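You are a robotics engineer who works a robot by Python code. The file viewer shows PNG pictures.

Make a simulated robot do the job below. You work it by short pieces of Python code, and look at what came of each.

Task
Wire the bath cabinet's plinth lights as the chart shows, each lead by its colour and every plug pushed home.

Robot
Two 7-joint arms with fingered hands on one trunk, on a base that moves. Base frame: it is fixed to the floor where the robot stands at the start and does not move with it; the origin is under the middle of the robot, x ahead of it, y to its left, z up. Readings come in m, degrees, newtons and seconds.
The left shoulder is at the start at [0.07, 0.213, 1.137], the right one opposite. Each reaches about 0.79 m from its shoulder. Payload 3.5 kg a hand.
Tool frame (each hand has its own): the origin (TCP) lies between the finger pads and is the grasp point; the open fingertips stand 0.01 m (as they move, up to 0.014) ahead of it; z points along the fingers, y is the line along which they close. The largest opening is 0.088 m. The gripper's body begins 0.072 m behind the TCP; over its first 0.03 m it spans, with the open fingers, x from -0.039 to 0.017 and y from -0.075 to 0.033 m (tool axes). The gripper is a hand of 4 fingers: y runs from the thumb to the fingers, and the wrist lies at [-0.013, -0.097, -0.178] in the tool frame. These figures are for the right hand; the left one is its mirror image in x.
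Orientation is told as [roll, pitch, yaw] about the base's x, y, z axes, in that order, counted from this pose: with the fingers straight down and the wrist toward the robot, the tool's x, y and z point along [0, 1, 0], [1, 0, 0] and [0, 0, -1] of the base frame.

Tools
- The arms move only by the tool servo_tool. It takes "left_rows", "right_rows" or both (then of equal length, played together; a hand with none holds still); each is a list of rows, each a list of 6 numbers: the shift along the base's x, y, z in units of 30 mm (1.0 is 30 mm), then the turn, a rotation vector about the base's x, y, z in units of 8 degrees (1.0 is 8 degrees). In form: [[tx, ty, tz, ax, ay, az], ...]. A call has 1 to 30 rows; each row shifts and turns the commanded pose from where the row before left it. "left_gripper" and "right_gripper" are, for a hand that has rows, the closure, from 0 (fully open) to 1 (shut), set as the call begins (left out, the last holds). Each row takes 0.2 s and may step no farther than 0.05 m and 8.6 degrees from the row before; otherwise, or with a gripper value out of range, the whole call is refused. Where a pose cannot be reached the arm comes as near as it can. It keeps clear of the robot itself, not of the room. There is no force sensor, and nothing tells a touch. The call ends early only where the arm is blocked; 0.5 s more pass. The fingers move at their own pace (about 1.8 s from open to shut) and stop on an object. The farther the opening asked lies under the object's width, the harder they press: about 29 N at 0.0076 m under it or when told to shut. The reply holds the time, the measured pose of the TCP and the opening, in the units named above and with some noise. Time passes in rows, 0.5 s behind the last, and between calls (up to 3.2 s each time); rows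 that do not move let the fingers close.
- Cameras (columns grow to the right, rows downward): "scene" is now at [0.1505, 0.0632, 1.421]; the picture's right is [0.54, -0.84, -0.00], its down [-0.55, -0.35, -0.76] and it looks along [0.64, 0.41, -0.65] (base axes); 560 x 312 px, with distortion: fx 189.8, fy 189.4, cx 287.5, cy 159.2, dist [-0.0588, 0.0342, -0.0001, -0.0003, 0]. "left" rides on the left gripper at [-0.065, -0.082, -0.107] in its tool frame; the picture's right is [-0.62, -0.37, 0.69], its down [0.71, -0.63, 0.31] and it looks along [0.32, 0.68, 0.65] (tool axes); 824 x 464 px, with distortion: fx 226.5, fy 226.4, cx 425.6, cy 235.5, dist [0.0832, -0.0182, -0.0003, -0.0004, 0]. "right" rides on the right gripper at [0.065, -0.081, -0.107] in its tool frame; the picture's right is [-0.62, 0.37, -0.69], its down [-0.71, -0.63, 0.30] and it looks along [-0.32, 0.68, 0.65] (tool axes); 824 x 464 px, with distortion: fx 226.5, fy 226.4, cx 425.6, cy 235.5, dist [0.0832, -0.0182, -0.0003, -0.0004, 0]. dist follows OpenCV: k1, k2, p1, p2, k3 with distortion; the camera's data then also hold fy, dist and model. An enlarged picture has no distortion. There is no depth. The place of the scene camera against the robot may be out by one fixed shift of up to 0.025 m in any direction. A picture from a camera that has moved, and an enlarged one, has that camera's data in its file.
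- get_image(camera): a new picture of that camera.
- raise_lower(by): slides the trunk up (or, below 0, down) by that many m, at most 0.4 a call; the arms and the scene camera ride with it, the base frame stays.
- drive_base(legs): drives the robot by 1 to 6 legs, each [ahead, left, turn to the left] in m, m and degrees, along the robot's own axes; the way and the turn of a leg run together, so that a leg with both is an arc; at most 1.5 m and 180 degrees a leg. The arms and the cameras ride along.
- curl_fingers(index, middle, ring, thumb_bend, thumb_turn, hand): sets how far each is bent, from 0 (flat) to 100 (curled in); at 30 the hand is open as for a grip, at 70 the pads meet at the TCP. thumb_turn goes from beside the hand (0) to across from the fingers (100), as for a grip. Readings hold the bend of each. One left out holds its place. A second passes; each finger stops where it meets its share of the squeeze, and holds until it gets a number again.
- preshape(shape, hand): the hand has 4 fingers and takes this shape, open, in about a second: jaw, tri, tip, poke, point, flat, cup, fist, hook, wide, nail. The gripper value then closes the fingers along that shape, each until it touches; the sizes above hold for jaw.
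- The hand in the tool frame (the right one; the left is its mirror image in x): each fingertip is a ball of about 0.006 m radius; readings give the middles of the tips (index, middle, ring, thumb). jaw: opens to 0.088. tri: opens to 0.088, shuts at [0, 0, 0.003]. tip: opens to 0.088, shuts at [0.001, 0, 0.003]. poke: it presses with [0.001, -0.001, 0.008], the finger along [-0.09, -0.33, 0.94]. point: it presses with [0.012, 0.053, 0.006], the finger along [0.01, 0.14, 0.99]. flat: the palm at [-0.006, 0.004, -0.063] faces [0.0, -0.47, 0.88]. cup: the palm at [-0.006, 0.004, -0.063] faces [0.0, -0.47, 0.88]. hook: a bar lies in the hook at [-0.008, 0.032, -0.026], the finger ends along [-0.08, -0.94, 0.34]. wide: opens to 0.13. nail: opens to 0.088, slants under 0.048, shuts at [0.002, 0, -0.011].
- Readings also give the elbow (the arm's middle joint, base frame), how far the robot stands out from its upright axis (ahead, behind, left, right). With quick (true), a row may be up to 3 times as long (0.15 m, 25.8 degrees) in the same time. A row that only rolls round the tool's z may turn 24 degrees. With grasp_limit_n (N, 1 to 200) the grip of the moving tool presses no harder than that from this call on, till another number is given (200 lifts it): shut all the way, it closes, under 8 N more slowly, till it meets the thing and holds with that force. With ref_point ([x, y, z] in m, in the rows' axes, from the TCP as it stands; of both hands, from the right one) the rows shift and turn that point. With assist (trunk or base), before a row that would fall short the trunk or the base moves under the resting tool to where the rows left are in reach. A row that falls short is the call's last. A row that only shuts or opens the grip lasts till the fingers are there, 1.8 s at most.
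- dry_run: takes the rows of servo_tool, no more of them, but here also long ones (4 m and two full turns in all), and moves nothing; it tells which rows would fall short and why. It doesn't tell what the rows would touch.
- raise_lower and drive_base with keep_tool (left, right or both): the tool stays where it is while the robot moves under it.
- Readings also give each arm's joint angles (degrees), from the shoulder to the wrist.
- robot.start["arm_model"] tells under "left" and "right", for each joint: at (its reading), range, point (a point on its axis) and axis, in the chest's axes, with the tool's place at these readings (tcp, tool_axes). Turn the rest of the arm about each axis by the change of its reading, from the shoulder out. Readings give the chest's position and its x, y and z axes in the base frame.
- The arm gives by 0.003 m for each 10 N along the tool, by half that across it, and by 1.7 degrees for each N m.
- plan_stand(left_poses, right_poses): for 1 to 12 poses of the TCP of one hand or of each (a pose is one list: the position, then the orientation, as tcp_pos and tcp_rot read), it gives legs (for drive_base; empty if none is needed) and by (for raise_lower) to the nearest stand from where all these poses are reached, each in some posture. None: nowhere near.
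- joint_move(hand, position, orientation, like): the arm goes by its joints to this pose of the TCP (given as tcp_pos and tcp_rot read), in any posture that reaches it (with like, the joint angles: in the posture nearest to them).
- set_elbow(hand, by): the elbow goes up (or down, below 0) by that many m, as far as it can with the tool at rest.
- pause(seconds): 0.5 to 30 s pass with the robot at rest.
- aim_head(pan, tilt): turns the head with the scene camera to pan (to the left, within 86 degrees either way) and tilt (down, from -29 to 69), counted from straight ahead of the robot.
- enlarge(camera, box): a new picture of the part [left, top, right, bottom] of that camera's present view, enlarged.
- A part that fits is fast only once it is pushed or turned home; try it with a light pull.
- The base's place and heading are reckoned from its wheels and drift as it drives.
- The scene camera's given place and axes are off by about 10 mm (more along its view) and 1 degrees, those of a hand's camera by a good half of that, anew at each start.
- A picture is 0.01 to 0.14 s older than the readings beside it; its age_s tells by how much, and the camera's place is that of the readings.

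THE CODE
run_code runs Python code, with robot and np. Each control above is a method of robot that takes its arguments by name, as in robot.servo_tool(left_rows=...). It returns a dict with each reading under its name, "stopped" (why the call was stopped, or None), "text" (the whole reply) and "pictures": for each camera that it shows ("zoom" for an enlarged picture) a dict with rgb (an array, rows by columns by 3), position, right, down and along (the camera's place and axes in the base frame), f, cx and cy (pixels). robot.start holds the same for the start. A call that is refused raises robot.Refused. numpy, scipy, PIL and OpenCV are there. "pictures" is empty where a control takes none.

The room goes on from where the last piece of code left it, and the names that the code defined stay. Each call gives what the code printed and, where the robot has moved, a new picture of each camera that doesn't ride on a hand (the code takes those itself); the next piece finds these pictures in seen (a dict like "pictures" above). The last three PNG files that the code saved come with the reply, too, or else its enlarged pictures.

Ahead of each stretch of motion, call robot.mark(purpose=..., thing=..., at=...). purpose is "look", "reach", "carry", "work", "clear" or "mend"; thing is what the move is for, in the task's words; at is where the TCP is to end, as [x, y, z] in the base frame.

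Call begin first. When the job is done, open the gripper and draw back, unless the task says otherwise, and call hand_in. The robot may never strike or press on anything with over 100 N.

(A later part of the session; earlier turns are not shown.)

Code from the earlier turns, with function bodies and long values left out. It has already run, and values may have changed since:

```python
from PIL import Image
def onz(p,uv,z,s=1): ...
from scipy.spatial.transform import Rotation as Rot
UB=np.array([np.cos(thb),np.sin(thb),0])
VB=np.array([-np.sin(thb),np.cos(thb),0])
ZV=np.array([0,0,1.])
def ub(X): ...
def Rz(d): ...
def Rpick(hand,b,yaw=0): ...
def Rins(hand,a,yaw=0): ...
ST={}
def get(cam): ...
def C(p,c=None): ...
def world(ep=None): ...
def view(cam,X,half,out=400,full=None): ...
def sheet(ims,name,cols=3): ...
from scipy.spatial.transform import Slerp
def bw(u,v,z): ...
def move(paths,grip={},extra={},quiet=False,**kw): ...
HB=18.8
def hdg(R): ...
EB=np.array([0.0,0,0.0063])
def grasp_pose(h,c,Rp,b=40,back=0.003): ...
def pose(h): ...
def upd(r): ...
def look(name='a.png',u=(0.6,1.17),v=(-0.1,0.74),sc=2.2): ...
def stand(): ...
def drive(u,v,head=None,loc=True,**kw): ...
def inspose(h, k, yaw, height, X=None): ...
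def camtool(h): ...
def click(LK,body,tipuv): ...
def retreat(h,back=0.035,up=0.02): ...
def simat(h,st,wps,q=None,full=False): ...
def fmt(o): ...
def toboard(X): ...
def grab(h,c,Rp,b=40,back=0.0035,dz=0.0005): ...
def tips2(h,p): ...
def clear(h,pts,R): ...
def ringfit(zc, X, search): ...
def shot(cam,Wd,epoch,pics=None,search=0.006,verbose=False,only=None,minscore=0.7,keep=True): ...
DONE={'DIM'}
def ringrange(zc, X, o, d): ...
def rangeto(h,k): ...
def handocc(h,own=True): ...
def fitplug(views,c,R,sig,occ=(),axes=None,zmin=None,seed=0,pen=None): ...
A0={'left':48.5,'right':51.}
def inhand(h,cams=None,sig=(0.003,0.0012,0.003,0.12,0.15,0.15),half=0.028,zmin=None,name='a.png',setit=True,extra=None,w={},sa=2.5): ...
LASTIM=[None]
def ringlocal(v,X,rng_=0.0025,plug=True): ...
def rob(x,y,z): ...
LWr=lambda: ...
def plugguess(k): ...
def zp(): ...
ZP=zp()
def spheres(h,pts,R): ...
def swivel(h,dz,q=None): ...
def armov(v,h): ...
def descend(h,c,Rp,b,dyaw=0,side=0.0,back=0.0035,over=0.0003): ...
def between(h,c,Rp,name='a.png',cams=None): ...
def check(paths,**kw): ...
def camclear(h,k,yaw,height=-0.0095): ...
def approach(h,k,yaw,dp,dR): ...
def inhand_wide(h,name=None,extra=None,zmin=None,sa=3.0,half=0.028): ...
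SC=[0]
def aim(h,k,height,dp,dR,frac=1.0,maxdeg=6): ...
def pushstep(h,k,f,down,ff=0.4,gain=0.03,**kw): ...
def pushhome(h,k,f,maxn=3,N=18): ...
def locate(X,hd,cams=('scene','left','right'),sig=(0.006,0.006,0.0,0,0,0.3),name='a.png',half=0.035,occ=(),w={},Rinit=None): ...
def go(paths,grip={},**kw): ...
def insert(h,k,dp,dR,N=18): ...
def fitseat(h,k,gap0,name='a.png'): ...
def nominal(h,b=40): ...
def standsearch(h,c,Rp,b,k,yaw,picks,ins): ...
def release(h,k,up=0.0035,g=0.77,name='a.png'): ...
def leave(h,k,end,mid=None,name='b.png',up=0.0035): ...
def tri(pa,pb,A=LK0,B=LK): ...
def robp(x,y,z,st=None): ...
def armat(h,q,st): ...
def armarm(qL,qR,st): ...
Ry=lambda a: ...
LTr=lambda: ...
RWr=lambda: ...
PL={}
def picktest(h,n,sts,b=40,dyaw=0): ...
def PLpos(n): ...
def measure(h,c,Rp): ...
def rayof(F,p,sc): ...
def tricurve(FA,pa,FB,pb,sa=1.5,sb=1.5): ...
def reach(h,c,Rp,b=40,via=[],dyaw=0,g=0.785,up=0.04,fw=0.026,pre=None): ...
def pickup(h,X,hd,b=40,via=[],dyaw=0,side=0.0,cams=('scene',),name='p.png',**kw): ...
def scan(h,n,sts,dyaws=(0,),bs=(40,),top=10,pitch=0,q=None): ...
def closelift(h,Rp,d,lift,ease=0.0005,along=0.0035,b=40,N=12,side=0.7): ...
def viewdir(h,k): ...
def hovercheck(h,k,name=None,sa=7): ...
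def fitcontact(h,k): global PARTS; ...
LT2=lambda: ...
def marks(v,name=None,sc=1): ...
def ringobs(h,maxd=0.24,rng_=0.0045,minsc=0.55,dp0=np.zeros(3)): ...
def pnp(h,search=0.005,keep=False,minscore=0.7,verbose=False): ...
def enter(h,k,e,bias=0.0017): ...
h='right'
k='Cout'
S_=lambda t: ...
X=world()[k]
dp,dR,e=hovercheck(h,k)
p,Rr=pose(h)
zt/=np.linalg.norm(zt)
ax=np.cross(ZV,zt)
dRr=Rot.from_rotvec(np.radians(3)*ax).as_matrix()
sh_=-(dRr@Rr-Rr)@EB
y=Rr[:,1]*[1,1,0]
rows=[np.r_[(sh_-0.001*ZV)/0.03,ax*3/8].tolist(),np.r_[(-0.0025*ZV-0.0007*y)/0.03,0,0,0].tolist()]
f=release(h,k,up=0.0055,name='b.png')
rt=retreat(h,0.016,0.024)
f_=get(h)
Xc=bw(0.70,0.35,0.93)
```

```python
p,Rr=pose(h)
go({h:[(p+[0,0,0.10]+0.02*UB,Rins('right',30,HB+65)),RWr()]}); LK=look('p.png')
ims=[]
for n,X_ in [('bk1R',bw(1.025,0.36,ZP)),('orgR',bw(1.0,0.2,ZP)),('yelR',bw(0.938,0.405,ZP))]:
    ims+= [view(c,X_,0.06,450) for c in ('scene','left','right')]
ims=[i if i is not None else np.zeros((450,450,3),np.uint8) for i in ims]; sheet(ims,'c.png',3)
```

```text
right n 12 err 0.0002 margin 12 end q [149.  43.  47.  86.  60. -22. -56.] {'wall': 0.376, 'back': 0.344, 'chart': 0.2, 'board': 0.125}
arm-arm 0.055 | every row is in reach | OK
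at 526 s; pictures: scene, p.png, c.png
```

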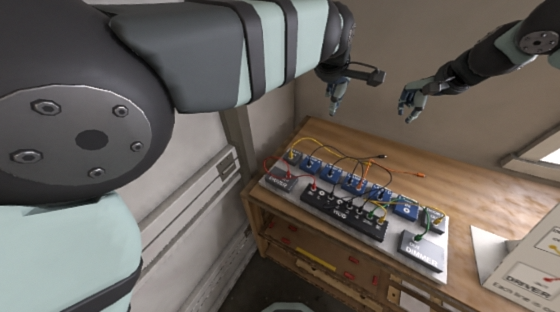

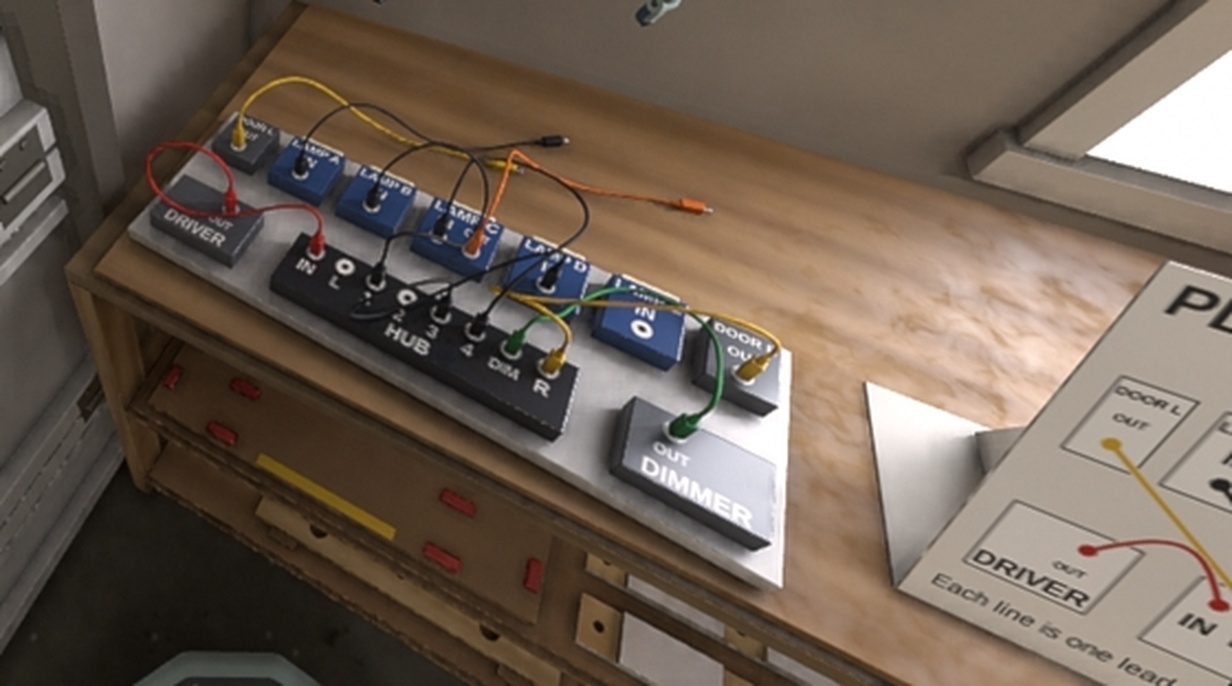

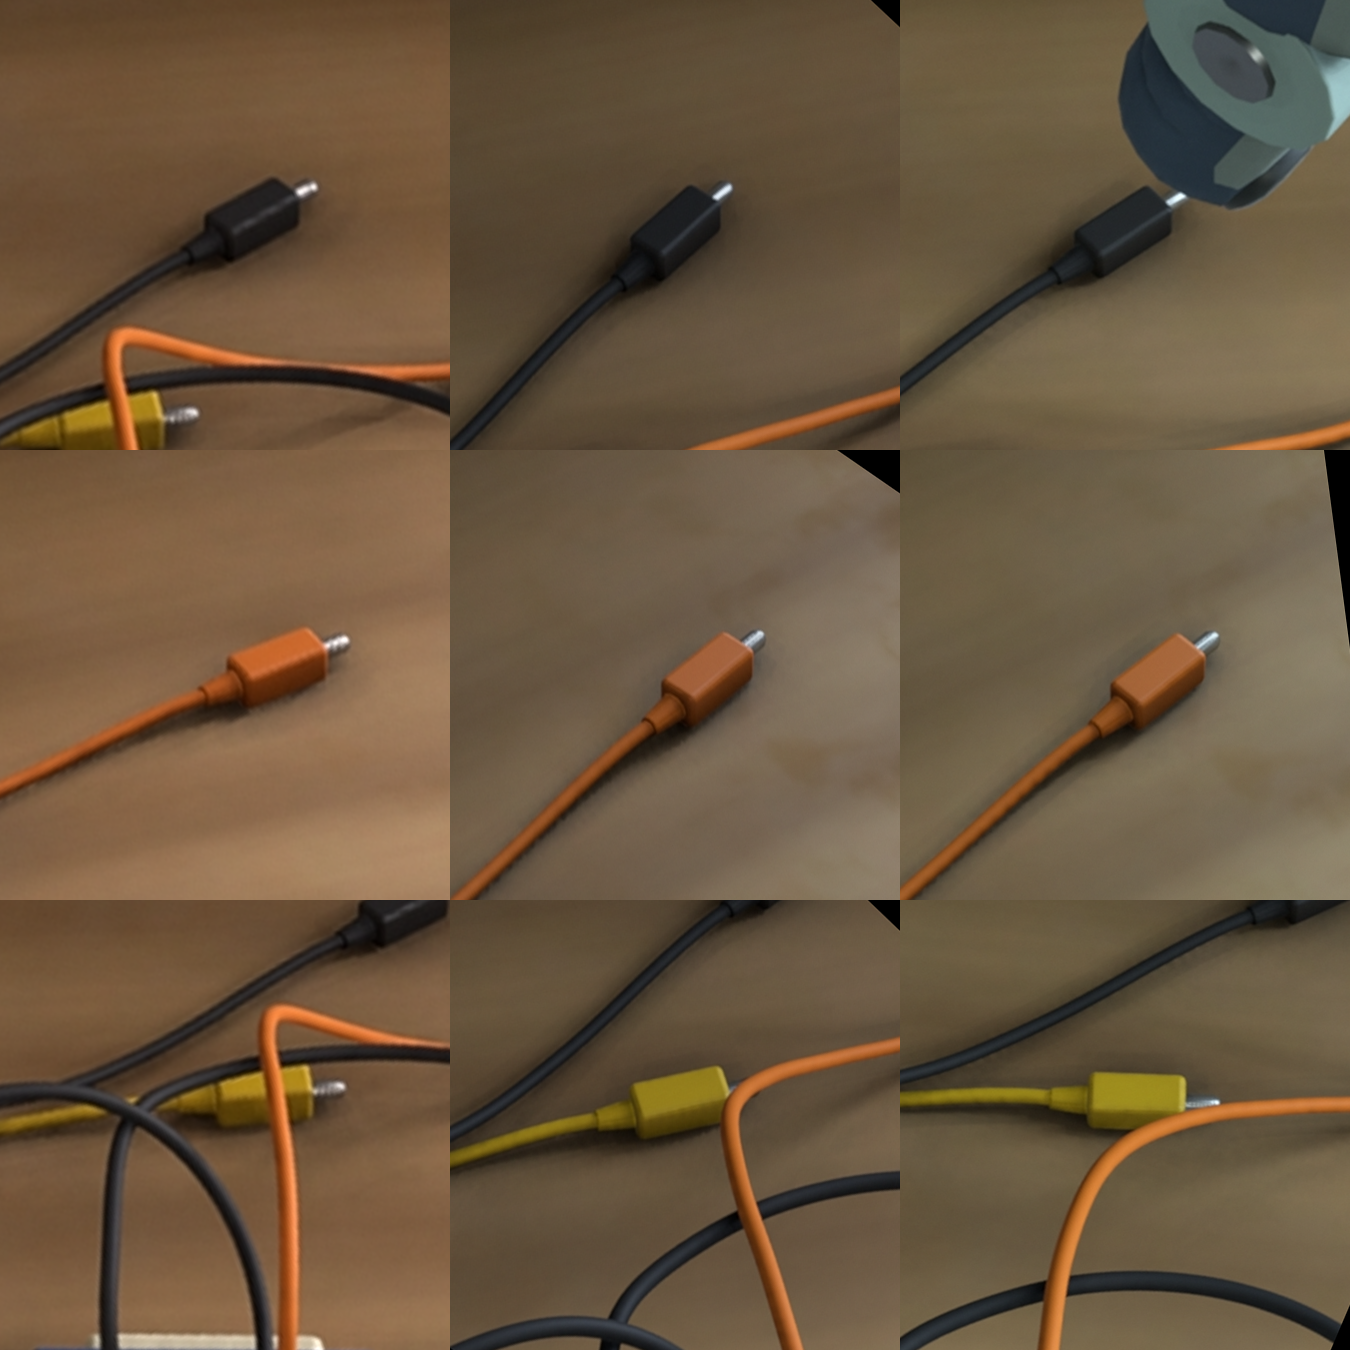

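```python
for n,X_,hd_ in [('bk1R',bw(1.025,0.355,ZP),-52),('orgR',bw(1.012,0.187,ZP),-65),('yelR',bw(0.938,0.405,ZP),-85)]:
    c_,R_=locate(X_,HB+hd_,('left',),name=None); c2,R2=locate(c_,hdg(R_),('right',),name=None); PL[n]=(toboard(c_),hdg(R_))
Xc=bw(0.74,0.235,0.89); V3=[view(c,Xc,0.11,660) for c in('scene','left','right')]; print([v is None for v in V3])
sheet([marks(v) for v in V3 if v is not None],'p.png',3)
```

```text
plug [1.0219 0.3608 0.8168] heading vs bench -53.0 pitch 0.0 roll 0.0 score 0.54 ['left']
plug [1.0227 0.3607 0.8168] heading vs bench -52.8 pitch 0.0 roll 0.0 score 0.49 ['right']
plug [1.0137 0.1873 0.8168] heading vs bench -76.8 pitch 0.0 roll 0.0 score 0.21 ['left']
plug [1.0118 0.191  0.8168] heading vs bench -75.7 pitch 0.0 roll 0.0 score 0.23 ['right']
plug [0.9449 0.4027 0.8168] heading vs bench -84.2 pitch 0.0 roll 0.0 score 0.61 ['left']
plug [0.9452 0.4028 0.8168] heading vs bench -85.6 pitch 0.0 roll 0.0 score 0.60 ['right']
[False, False, True]
at 526 s; pictures: p.png
```

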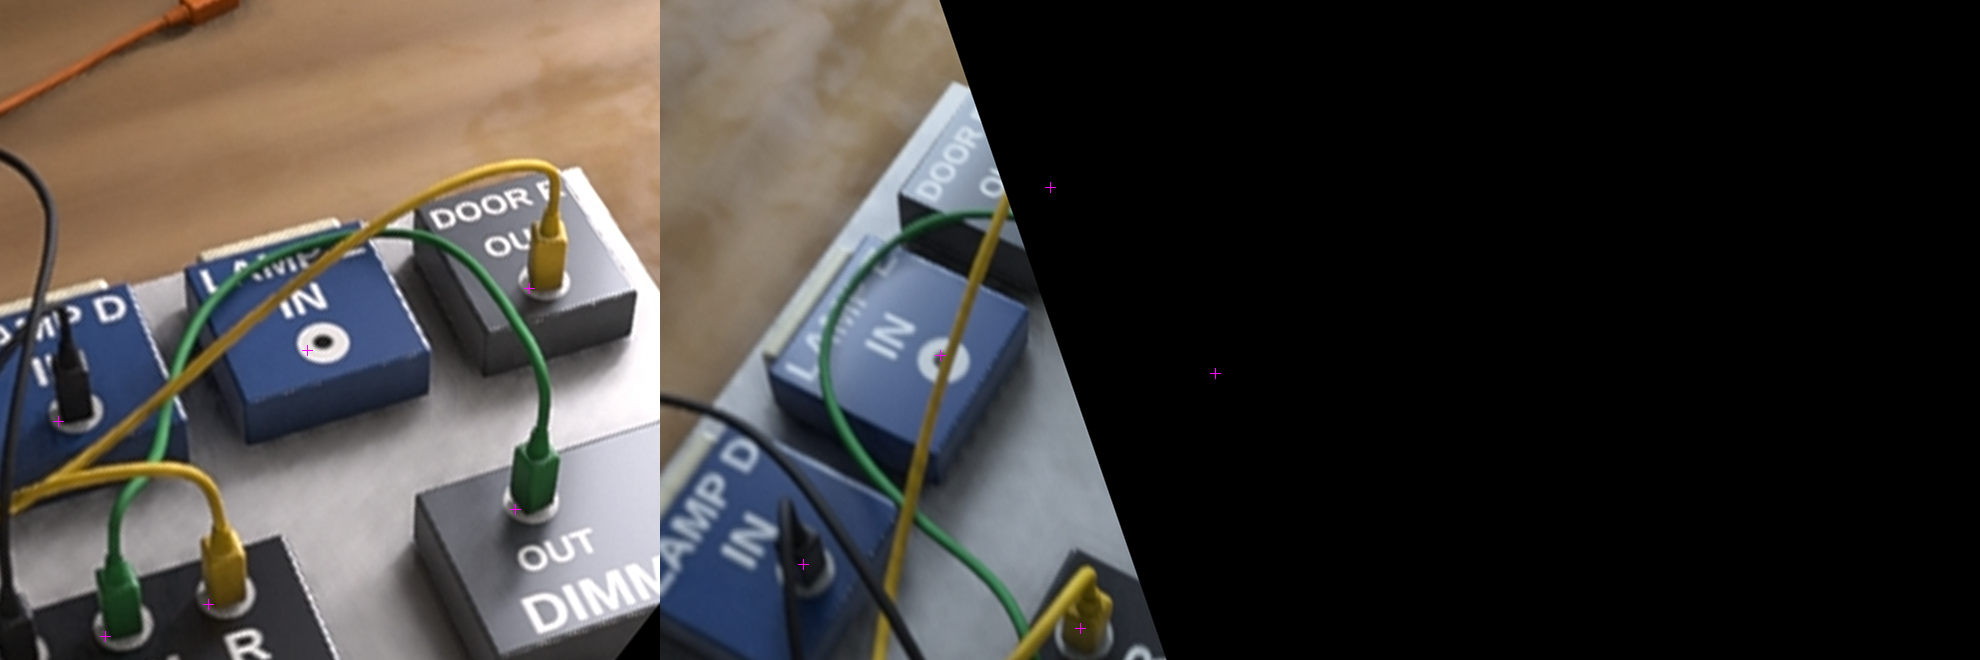

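```python
S_v=dict(V3[0]); L_v=V3[1]; S_v['position']=S_v['position']+(world()['E']-onz(S_v,(323,342),world()['E'][2],1))
Y=tricurve(L_v,[(345,200),(315,280),(288,360),(262,450),(240,540),(222,640)],S_v,[(520,163),(470,172),(420,197),(350,243),(280,300),(200,370),(130,428),(60,478),(15,500)],1,1)
G=tricurve(L_v,[(330,215),(270,220),(210,260),(172,320),(167,390),(195,460),(250,510),(320,575)],S_v,[(530,340),(490,280),(440,242),(380,232),(320,240),(260,262),(210,310),(180,365),(165,430),(150,475),(120,510)],1,1)
print('E',ub(world()['E'])); print(np.array([ub(x) for x in Y]).round(3)); print(np.array([ub(x) for x in G]).round(3))
X,hd=click(LK,(689,206),(711,211)); print(ub(X),hd-HB); c_,R_=locate(X+0.005*VB-0.003*UB,HB-66,('right',),name='p.png',sig=(0.009,0.009,0,0,0,0.3)); PL['orgR']=(toboard(c_),hdg(R_))
nominal('left',40); Pq,Rq=grasp_pose('left',c_,R_,40)
for st in [(0.27,0.20,HB),(0.26,0.22,HB-5),(0.28,0.24,HB),(0.25,0.18,HB)]:
    o=simat('left',st,[(bw(0.95,0.2,1.13),Rpick('left',25,HB+5)),(Pq+0.13*ZV,Rq),(Pq,Rq),(bw(0.93,0.2,1.0),Rq)]); print(np.round(np.array(st)-[0,0,HB],2),fmt(o[2:3]),o[2]['q'].round())
    for yaw in (62,75):
        o2=simat('left',st,[(bw(0.85,0.22,1.05),Rins('left',10,HB-30)),inspose('left','E',yaw,0.08),inspose('left','E',yaw,-0.015)],o[-1]['q']); print('      ',yaw,fmt(o2[1:]),o2[-1]['q'].round())
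for yaw in (55,62,70,80): print(camclear('left','E',yaw))
```

```text
E [0.7594 0.2355 0.8588]
[[0.747 0.211 0.929]
 [0.744 0.236 0.919]
 [0.742 0.26  0.905]
 [0.738 0.285 0.891]
 [0.732 0.311 0.881]
 [0.722 0.341 0.878]]
[[0.778 0.161 0.84 ]
 [0.826 0.127 0.766]
 [0.8   0.214 0.864]
 [0.799 0.243 0.865]
 [0.787 0.267 0.861]
 [0.765 0.287 0.862]
 [0.735 0.3   0.878]
 [0.702 0.316 0.896]]
[0.9992 0.188  0.8168] -77.61758833405533
plug [0.9935 0.1937 0.8168] heading vs bench -76.3 pitch 0.0 roll 0.0 score 0.67 ['right']
[0.27 0.2  0.  ] m21 q4= 40 w0.35 c0.19 b0.02 ez1.10 [88. -2. 28. 40. -1. -2. 18.]
       62 m 1 q4=129 w0.35 c0.17 b0.11 ez1.36 | m 1 q4=122 w0.35 c0.17 b0.02 ez1.28 [127. -22.  28. 122.  35.  53. -34.]
       75 m 9 q4=131 w0.35 c0.17 b0.11 ez1.37 | m 5 q4=125 w0.35 c0.18 b0.02 ez1.29 [128. -18.  11. 125. -16.  57. -79.]
[ 0.26  0.22 -5.  ] m24 q4= 43 w0.34 c0.19 b0.02 ez1.11 [89.  1. 26. 43. -1.  0. 20.]
       62 m 1 q4=129 w0.34 c0.17 b0.11 ez1.36 | m 1 q4=122 w0.34 c0.17 b0.02 ez1.28 [126. -22.  27. 122.  40.  52. -28.]
       75 m 9 q4=132 w0.34 c0.17 b0.11 ez1.37 | m 5 q4=125 w0.34 c0.18 b0.02 ez1.29 [128. -18.  11. 125.  -8.  58. -70.]
[0.28 0.24 0.  ] m16 q4= 39 w0.31 c0.19 b0.02 ez1.11 [88. -7. 27. 39.  2. -1. 21.]
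       62 m 1 q4=126 w0.31 c0.17 b0.11 ez1.36 | m 1 q4=118 w0.31 c0.17 b0.02 ez1.27 [123. -22.  38. 118.  49.  50. -31.]
       75 m 1 q4=129 w0.31 c0.17 b0.11 ez1.37 | m 1 q4=123 w0.31 c0.18 b0.02 ez1.29 [129. -22.  22. 123.   6.  56. -62.]
[0.25 0.18 0.  ] m20 q4= 23 w0.36 c0.19 b0.02 ez1.07 [ 81.  -3.  29.  23.  -2. -12.  15.]
       62 m 1 q4=128 w0.37 c0.17 b0.11 ez1.36 | m 1 q4=121 w0.37 c0.17 b0.02 ez1.29 [128. -22.  20. 121.  20.  53. -42.]
       75 m13 q4=129 w0.37 c0.17 b0.11 ez1.36 | m11 q4=122 w0.37 c0.18 b0.02 ez1.28 [125. -12.   7. 122. -24.  53. -90.]
yaw 55 cam (board) [-0.112 -0.203  0.038] clear 0.024 plugs 0.051
yaw 62 cam (board) [-0.113 -0.183  0.038] clear 0.026 plugs 0.060
yaw 70 cam (board) [-0.111 -0.16   0.038] clear 0.026 plugs 0.058
yaw 80 cam (board) [-0.104 -0.133  0.038] clear 0.022 plugs 0.041
at 526 s; pictures: p.png
```

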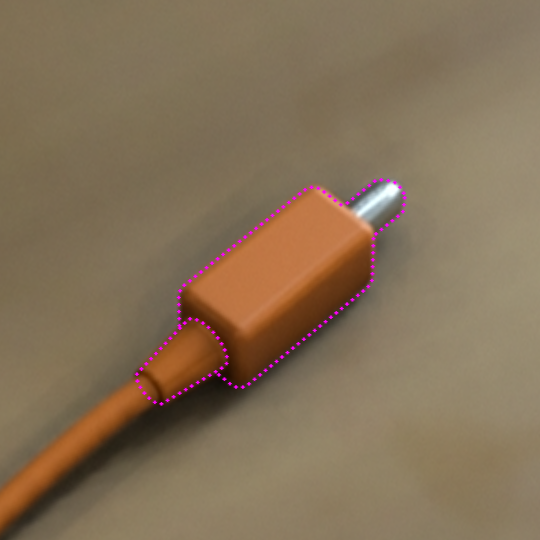

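```python
robot.mark(purpose='reach',thing='orange lead, plug for LAMP E IN',at=c_.tolist())
drive(0.268,0.175,HB,loc=False); print(ub(pose('left')[0]))
X,hd=PLpos('orgR'); c_,R_=locate(X,hd,('scene',),name=None)
out=pickup('left',c_ if SC[0]>0.45 else X,hd,40,via=[(bw(0.93,0.17,1.11),Rpick('left',22,HB))],cams=())
print(out and out[1])
```

```text
stand [ 0.277  0.172 19.7  ] 528.4
[0.819  0.067  1.1785]
plug [0.9959 0.1946 0.8168] heading vs bench -76.1 pitch 0.0 roll 0.0 score 0.54 ['scene']
left n 17 err 0.0001 margin 7 end q [90.  2. 27. 44. -4. -2. 15.] {'wall': 0.349, 'back': 0.169, 'chart': 0.147, 'board': 0.018}
arm-arm 0.094 | every row is in reach | OK
plug [0.9974 0.1952 0.8168] heading vs bench -76.0 pitch 0.0 roll 0.0 score 0.67 ['left']
plug [0.9974 0.1952 0.8168] heading vs bench -76.0 pitch 0.0 roll 0.0 score 0.67 ['left']
left rows 6 err mm [-2.1 -0.2  0.2] deg [-0.1  0.   0.1] w 0.0209 q [91.1, 1.8, 26.5, 47.0, -3.8, 0.3, 16.2] elbow [0.64 0.38 1.12]
plug [0.9959 0.1954 0.8152] heading vs bench -76.4 pitch 0.0 roll 0.0 score 0.65 ['left']
plug centre from pinch: along 3.9 side 0.5 up -1.5 tcp above plug z 4.7
[ 0.0039  0.0005 -0.0015]
at 533 s; pictures: scene, a.png, p.png
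```

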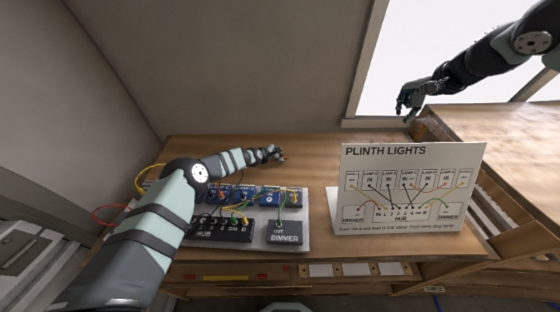

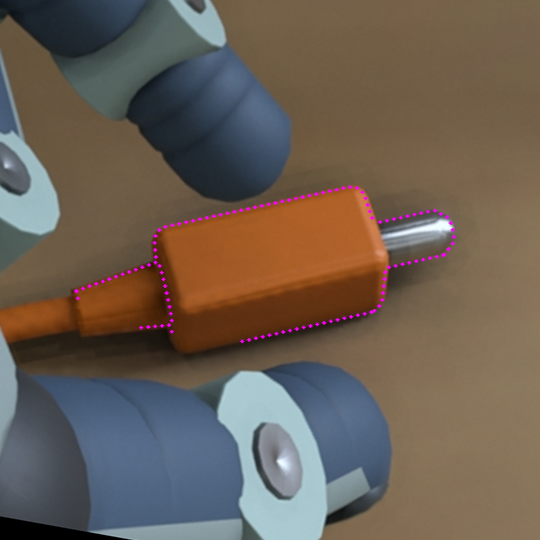

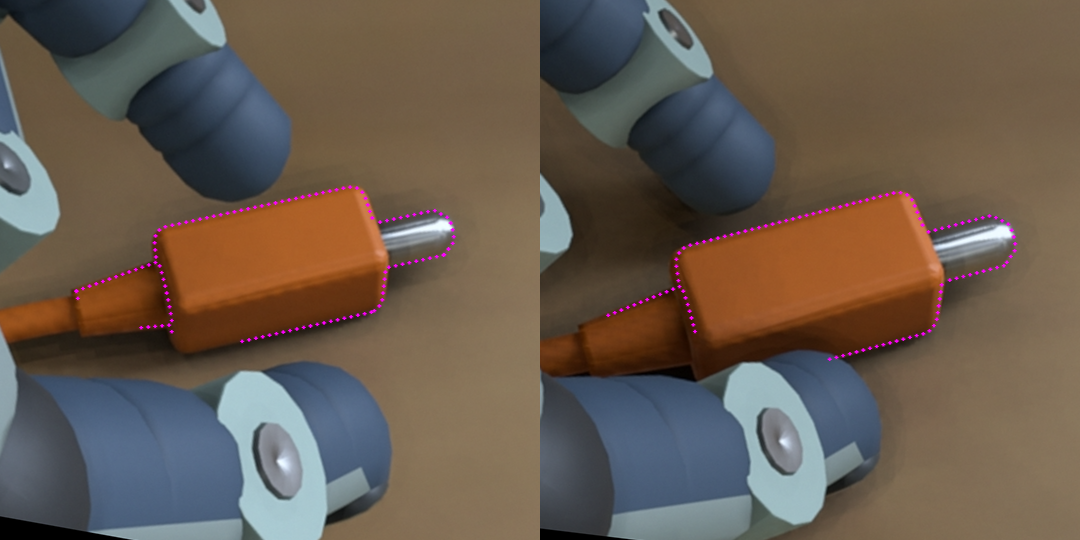

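```python
R3_,d=out; nominal('left',40)
robot.mark(purpose='carry',thing='orange lead, plug for LAMP E IN',at=inspose('left','E',78,0.03)[0].tolist())
ok=closelift('left',R3_,d,0.07*ZV-0.03*UB+0.005*VB,ease=-0.0006); print(ok,ST['left_width'])
VS=view('scene',bw(0.73,0.26,0.86),0.13,800); marks(VS,'p.png')
h='left'; k='E'
for yaw in (72,78,85):
    o2=simat('left',tuple(stand()),[(bw(0.85,0.22,1.03),Rins('left',10,HB-30)),inspose('left','E',yaw,0.08),inspose('left','E',yaw,-0.015)]); print(yaw,fmt(o2[1:]),o2[-1]['q'].round(),camclear(h,k,yaw))
```

```text
left in hand c [-4.2 -0.2  6.7] a 49.3 ytilt -2.6 roll -4.4 up 2.4 along 3.5 score 0.70
True 0.0095
72 m10 q4=134 w0.37 c0.17 b0.11 ez1.37 | m10 q4=127 w0.37 c0.18 b0.02 ez1.28 [125. -13.   7. 127. -28.  60. -90.] yaw 72 cam (board) [-0.109 -0.153  0.036] clear 0.021 plugs 0.052
78 m10 q4=134 w0.37 c0.17 b0.11 ez1.36 | m18 q4=126 w0.37 c0.18 b0.02 ez1.27 [ 121.   -2.    6.  126.  -42.   53. -115.] yaw 78 cam (board) [-0.104 -0.137  0.036] clear 0.019 plugs 0.042
85 m12 q4=132 w0.35 c0.17 b0.11 ez1.35 | m20 q4=124 w0.34 c0.18 b0.02 ez1.26 [ 119.    5.    5.  124.  -47.   43. -128.] yaw 85 cam (board) [-0.097 -0.118  0.036] clear 0.019 plugs 0.033
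at 537 s; pictures: scene, a.png, p.png
```

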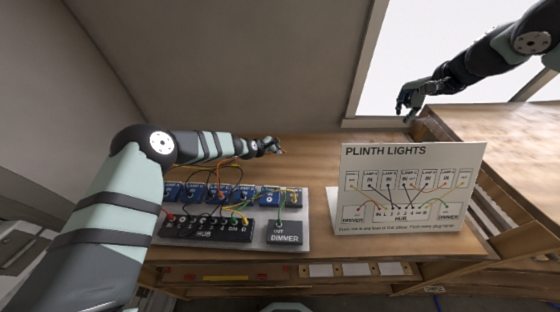

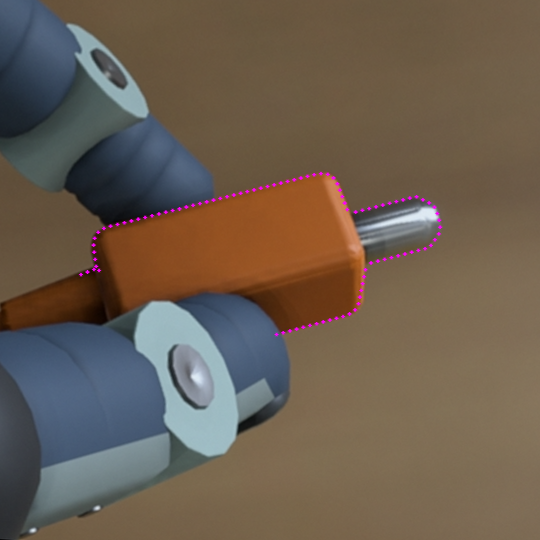

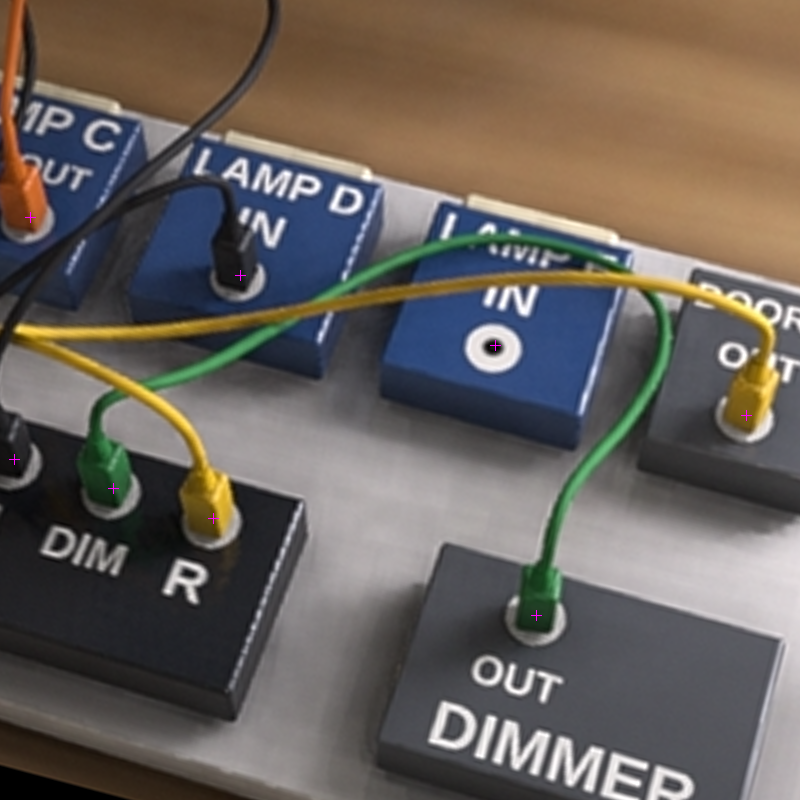

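```python
yaw=77; p,Rr=pose(h); Pi,Ri=inspose(h,k,yaw,0.015)
sl=Slerp([0,1],Rot.from_matrix([Rr,Ri])); S_=lambda t: sl(t).as_matrix()
path={h:[(bw(0.92,0.195,0.98),S_(0.35)),(bw(0.83,0.22,1.015),S_(0.82)),(Pi+0.065*ZV+0.022*UB,Ri),(Pi+0.016*ZV+0.014*UB,Ri,1.3),(Pi,Ri,1.6)]}
if check(path):
    move(path); A0[h]=52
    dp,dR,e=hovercheck(h,k,'p.png'); f_=C(get(h)); marks(f_,'b.png',1.5)
```

```text
left n 24 err 0.0002 margin 14 end q [ 129.   -7.    3.  129.  -41.   52. -107.] {'wall': 0.347, 'back': 0.202, 'chart': 0.152, 'board': 0.045}
arm-arm 0.293 | every row is in reach | OK
left rows 24 err mm [ 0.3  0.8 -0.3] deg [0.1 0.1 0. ] w 0.0095 q [129.9, -7.4, 3.1, 130.0, -40.5, 51.8, -106.0] elbow [0.59 0.34 1.3 ]
pnp 1 [ 1.9 -1.3  2.4] ring 0.85 [0. 0. 0.] 1.016
left in hand c [-4.3  0.2  7.8] a 52.9 ytilt -0.7 roll -4.5 up 1.4 along 4.4 score 0.69
E pin tip - socket (u,v,z) mm [ 1.6 -2.5 16.4] tilt [-3.1 -2.6]
at 542 s; pictures: scene, p.png, b.png
```

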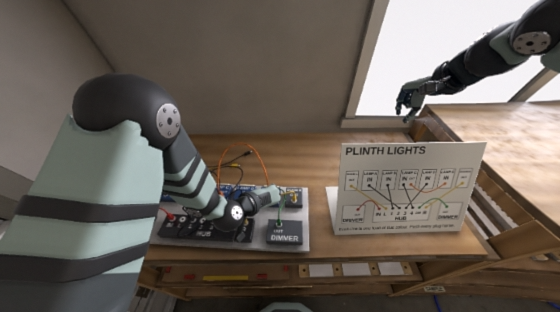

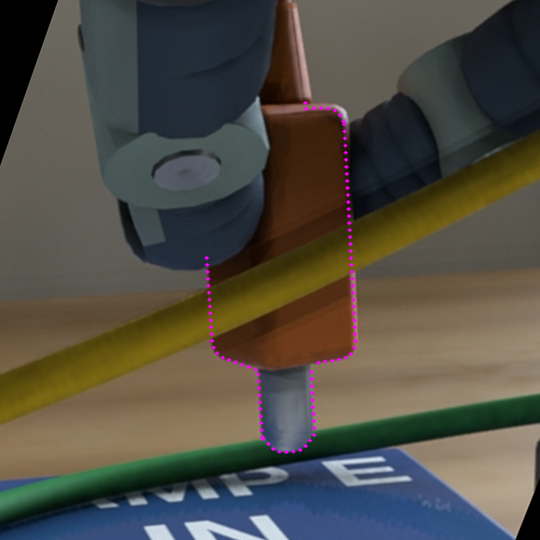

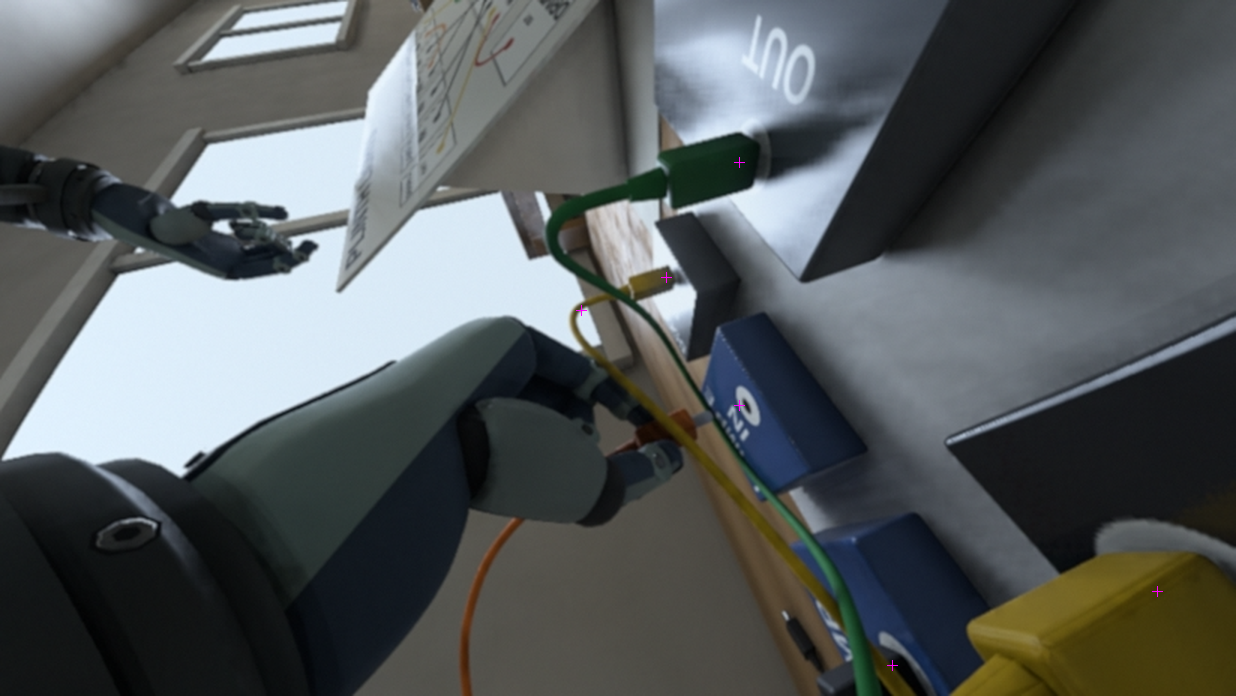

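```python
def approach(h,k,dp,dR,bias=0.0016,frac=0.6,maxdeg=3.5):
    robot.mark(purpose='work',thing='plug into '+k,at=inspose(h,k,85,-0.0095)[0].tolist())
    vd=viewdir(h,k); P_,R_=aim(h,k,0.004,dp,dR,frac,maxdeg); move({h:[(P_+bias*vd,R_)]},vmax=0.015,wmax=4,quiet=True)
    dp,dR,e=hovercheck(h,k); ims=[LASTIM[0]]; f=None
    if SC[0]>0.58 and np.hypot(*e[:2])<0.005 and 0.0015<e[2]<0.009:
        f=enter(h,k,e,bias=bias); ims+=[f['im'],view(h,world()[k]-dp+[0,0,0.004],0.009,540)]
    sheet(ims,'p.png',len(ims)); return f,dp,dR,e
f,dp,dR,e=approach(h,k,dp,dR)
```

```text
pnp 1 [ 1.6 -1.   2.3] ring 0.84 [ 0. -0.  0.] 1.016
left in hand c [-4.7  0.1  7.4] a 51.1 ytilt -0.3 roll -3.1 up 2.1 along 4.3 score 0.64
E pin tip - socket (u,v,z) mm [ 1.2 -3.1  4. ] tilt [ 0.5 -1.6]
pnp 1 [ 1.4 -1.6  3.1] E gap 7.9 mm lean [1.2 0.8] tcp [-2.7 -0.1 28.1] inh [-3.8  0.1  7.2] score 0.63 ring 0.81 [ 0.  -0.1  0.1] 1.016
at 544 s; pictures: scene, p.png
```

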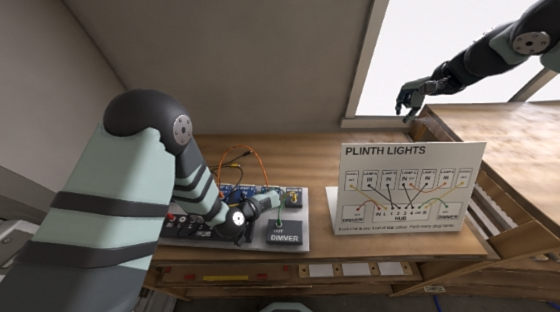

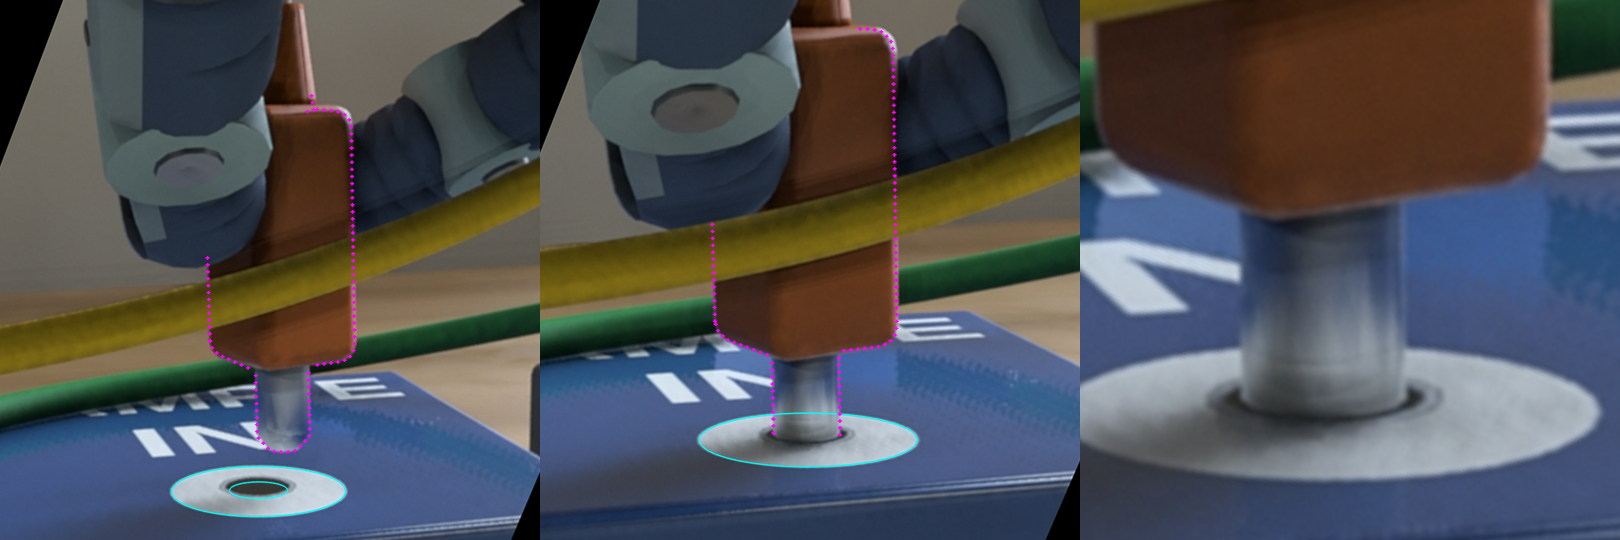

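```python
def finish(h,k,f):
    f,ims=pushhome(h,k,f,maxn=3)
    if 0.00065<f['gap']<0.002: f=pushstep(h,k,f,0.0018,ff=0.2,gain=0.015); ims.append(f['im'])
    sheet(ims[-3:],'p.png',min(3,len(ims))); print({a:f[a] for a in('gap','lean','score')},ub(C(get(h))['position']-world()[k])); return f
f=finish(h,k,f)
```

```text
step [-0.7  0.7 -6.1]
pnp 1 [ 1.2 -1.8  2.6] E gap 5.6 mm lean [-0.7 -2.2] tcp [-3.3 -0.9 23.8] inh [-2.4  0.5  5.8] score 0.63 ring 0.78 [0. 0. 0.] 1.008
  step [ 0.1  2.3 -3.8]
pnp 1 [ 0.3 -2.5  0.3] E gap 2.1 mm lean [0.2 1.2] tcp [-4.4  1.7 20.5] inh [-1.8  2.   6.7] score 0.68 ring 0.69 [-0. -0. -0.] 1.02
  step [-0.4  0.6 -3. ]
pnp 1 [ 0.6 -0.6  1.2] E gap 0.5 mm lean [0.3 1.1] tcp [-4.4  1.9 18.7] inh [-1.8  2.3  6.5] score 0.69 ring 0.73 [0. 0. 0.] 1.016
{'gap': np.float64(0.0004759832568467237), 'lean': array([-0.0009,  0.0195,  0.    ]), 'score': 0.69} [-0.1494  0.0487  0.0277]
at 546 s; pictures: scene, p.png
```

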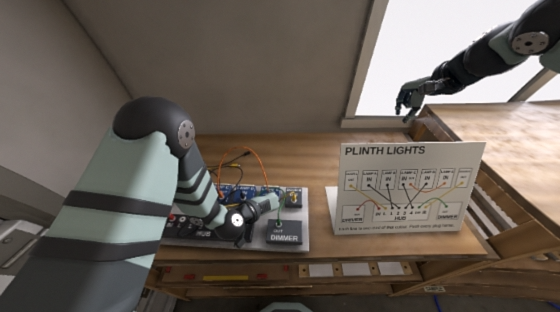

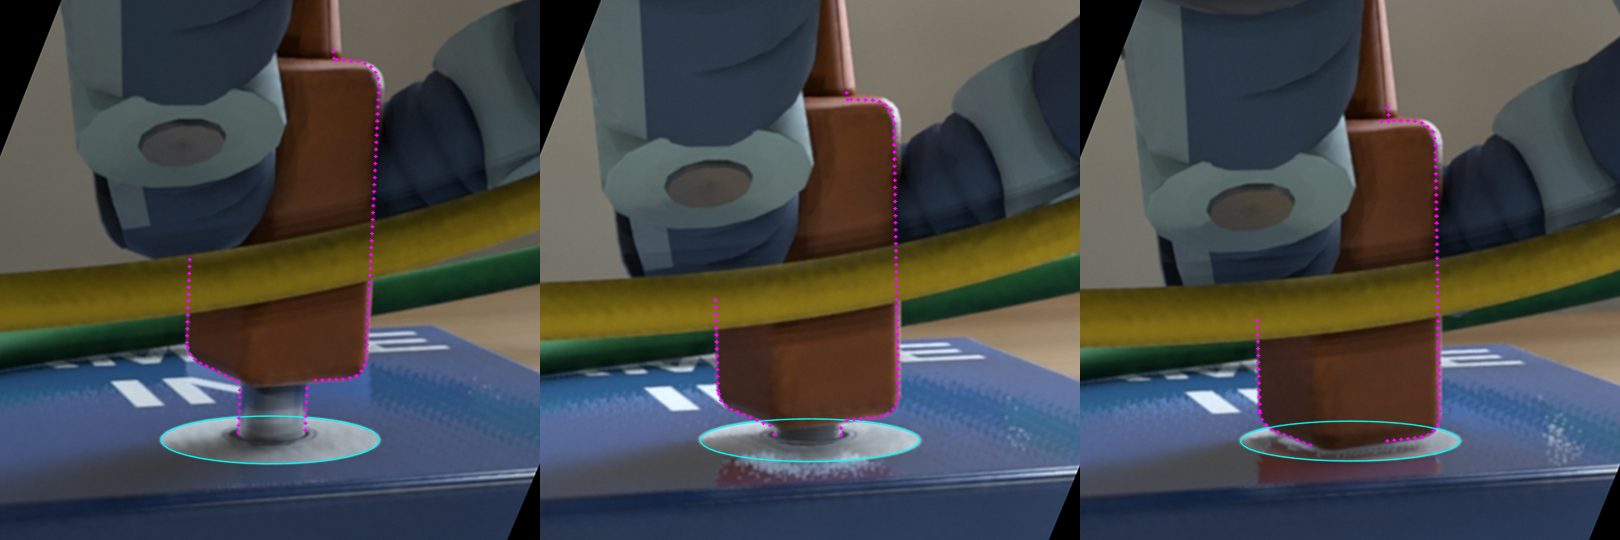

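```python
c_,hd=PLpos('bk1R'); Pq,Rq=grasp_pose('left',c_,Rz(hd),40); rt=retreat('left',0.02,0.022)
mid=[(rt[0]+[0,0,0.08],rt[1]),(bw(0.79,0.26,1.11),Rins('left',22,HB-45))]; endp=(bw(0.90,0.33,1.14),Rpick('left',12,HB+8))
o=simat('left',tuple(stand()),[rt]+mid+[endp,(Pq+0.15*ZV+0.01*UB,Rq),(Pq,Rq)]); print(fmt(o[2:]),o[-1]['q'].round())
leave('left','E',endp,mid=mid,up=0.004); LK=look('p.png')
```

```text
m 1 q4=111 w0.37 c0.18 b0.13 ez1.42 | m19 q4= 81 w0.35 c0.23 b0.28 ez1.38 | m33 q4= 62 w0.32 c0.30 b0.17 ez1.24 | m32 q4= 51 w0.32 c0.33 b0.02 ez1.14 [94.  9. 16. 51.  1.  7. 34.]
pnp 1 [ 1.1 -1.7  3.5] E gap 0.4 mm lean [0.8 0. ] tcp [-3.6  2.  19. ] inh [-2.5  2.6  6.3] score 0.67 ring 0.73 [-0. -0. -0.] 1.012
left n 23 err 0.0002 margin 1 end q [150.   8.  17.  81.  16. -30.   3.] {'wall': 0.336, 'back': 0.257, 'chart': 0.178, 'board': 0.017}
arm-arm 0.286 | every row is in reach | OK
at 552 s; pictures: scene, b.png, p.png
```

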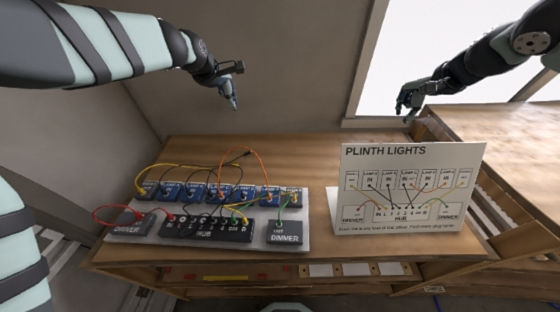

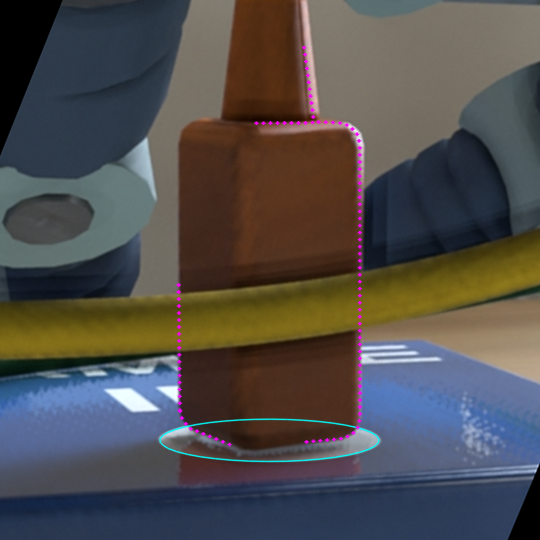

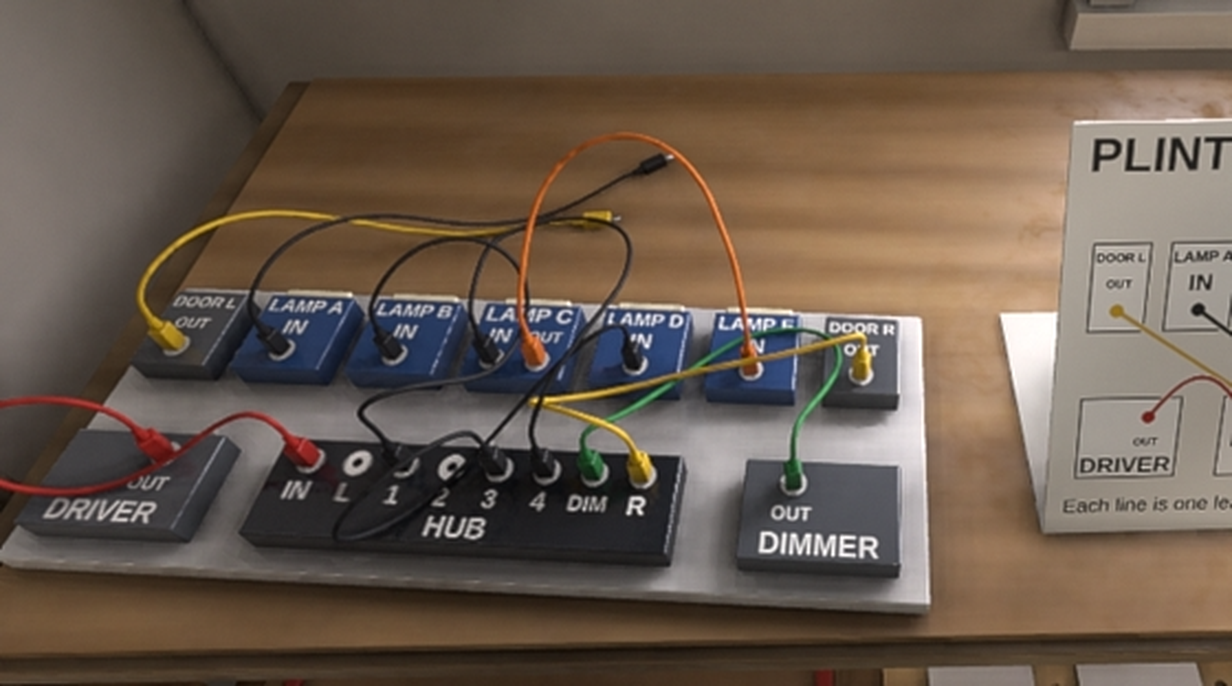

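```python
X,hd=PLpos('bk1R'); c_,R_=locate(X,hd,('left',),name=None)
robot.mark(purpose='reach',thing='black lead, plug for HUB 2',at=c_.tolist())
out=pickup('left',c_ if SC[0]>0.45 else X,hd,40,cams=(),pre=[0.16*ZV+0.005*UB,0.08*ZV],fw=0.022)
print(out and out[1])
```

```text
plug [1.0238 0.3623 0.8168] heading vs bench -52.7 pitch 0.0 roll 0.0 score 0.52 ['left']
left n 14 err 0.0001 margin 22 end q [93. 12. 22. 51.  2.  7. 28.] {'wall': 0.304, 'back': 0.155, 'chart': 0.306, 'board': 0.018}
arm-arm 0.31 | every row is in reach | OK
plug [1.0235 0.364  0.8168] heading vs bench -53.3 pitch 0.0 roll 0.0 score 0.53 ['left']
plug [1.0293 0.356  0.8168] heading vs bench -54.4 pitch 0.0 roll 0.0 score 0.26 ['left']
plug [1.0234 0.3641 0.8168] heading vs bench -53.1 pitch 0.0 roll 0.0 score 0.55 ['left']
plug [1.0247 0.3645 0.8148] heading vs bench -53.3 pitch 0.0 roll 0.0 score 0.55 ['left']
left rows 6 err mm [ 0.1 -1.6  1.9] deg [0.2 0.  0.2] w 0.0185 q [94.4, 12.3, 21.4, 52.2, 2.5, 7.8, 27.8] elbow [0.63 0.44 1.14]
plug [1.0244 0.3623 0.8155] heading vs bench -53.6 pitch 0.0 roll 0.0 score 0.53 ['left']
plug centre from pinch: along 4.3 side 0.3 up -1.9 tcp above plug z 5.4
[ 0.0043  0.0003 -0.0019]
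at 557 s; pictures: scene, a.png, p.png
```

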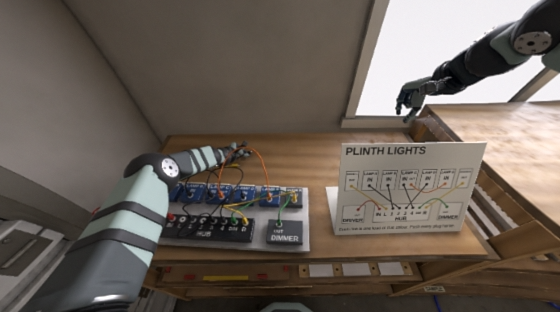

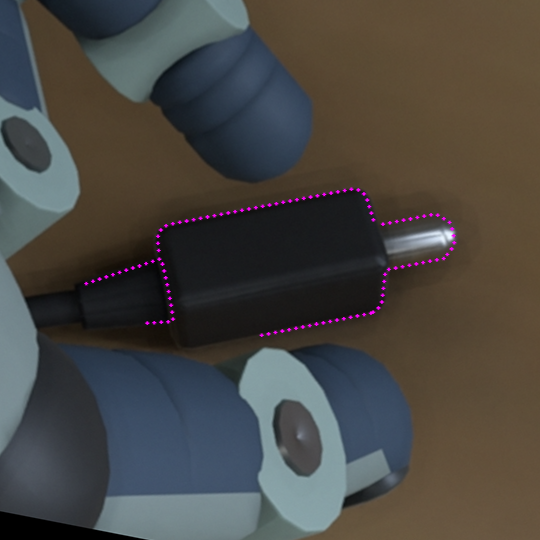

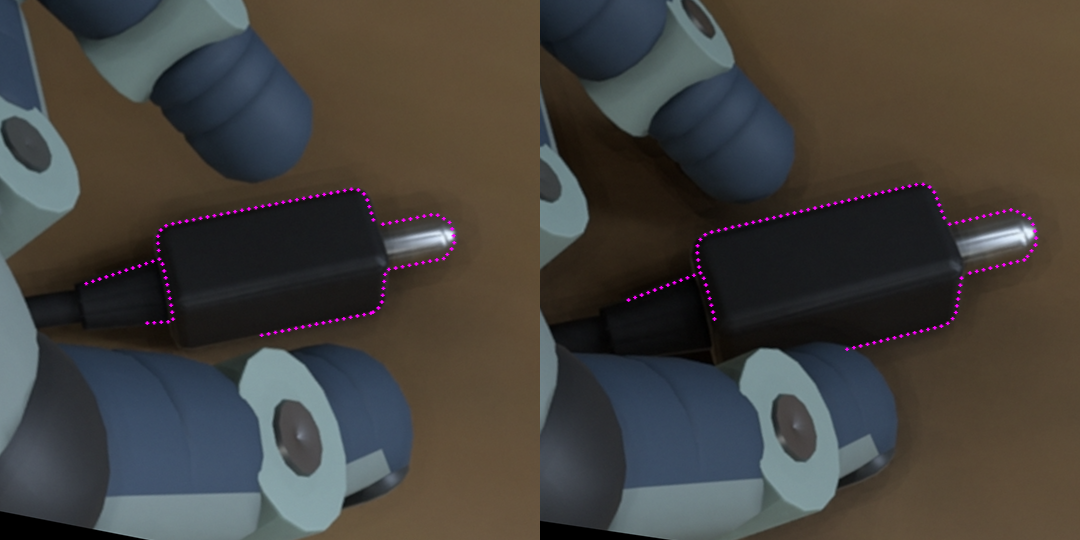

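```python
R3_,d=out; nominal('left',40)
robot.mark(purpose='carry',thing='black lead, plug for HUB 2',at=inspose('left','2',90,0.03)[0].tolist())
ok=closelift('left',R3_,d,0.09*ZV-0.02*UB+0.025*VB,ease=-0.0008); print(ok,ST['left_width']); LK=look('p.png')
```

```text
left in hand c [-4.4  0.3  7.3] a 50.2 ytilt 3.4 roll -2.5 up 2.0 along 4.0 score 0.64
True 0.0057
at 560 s; pictures: scene, a.png, p.png
```

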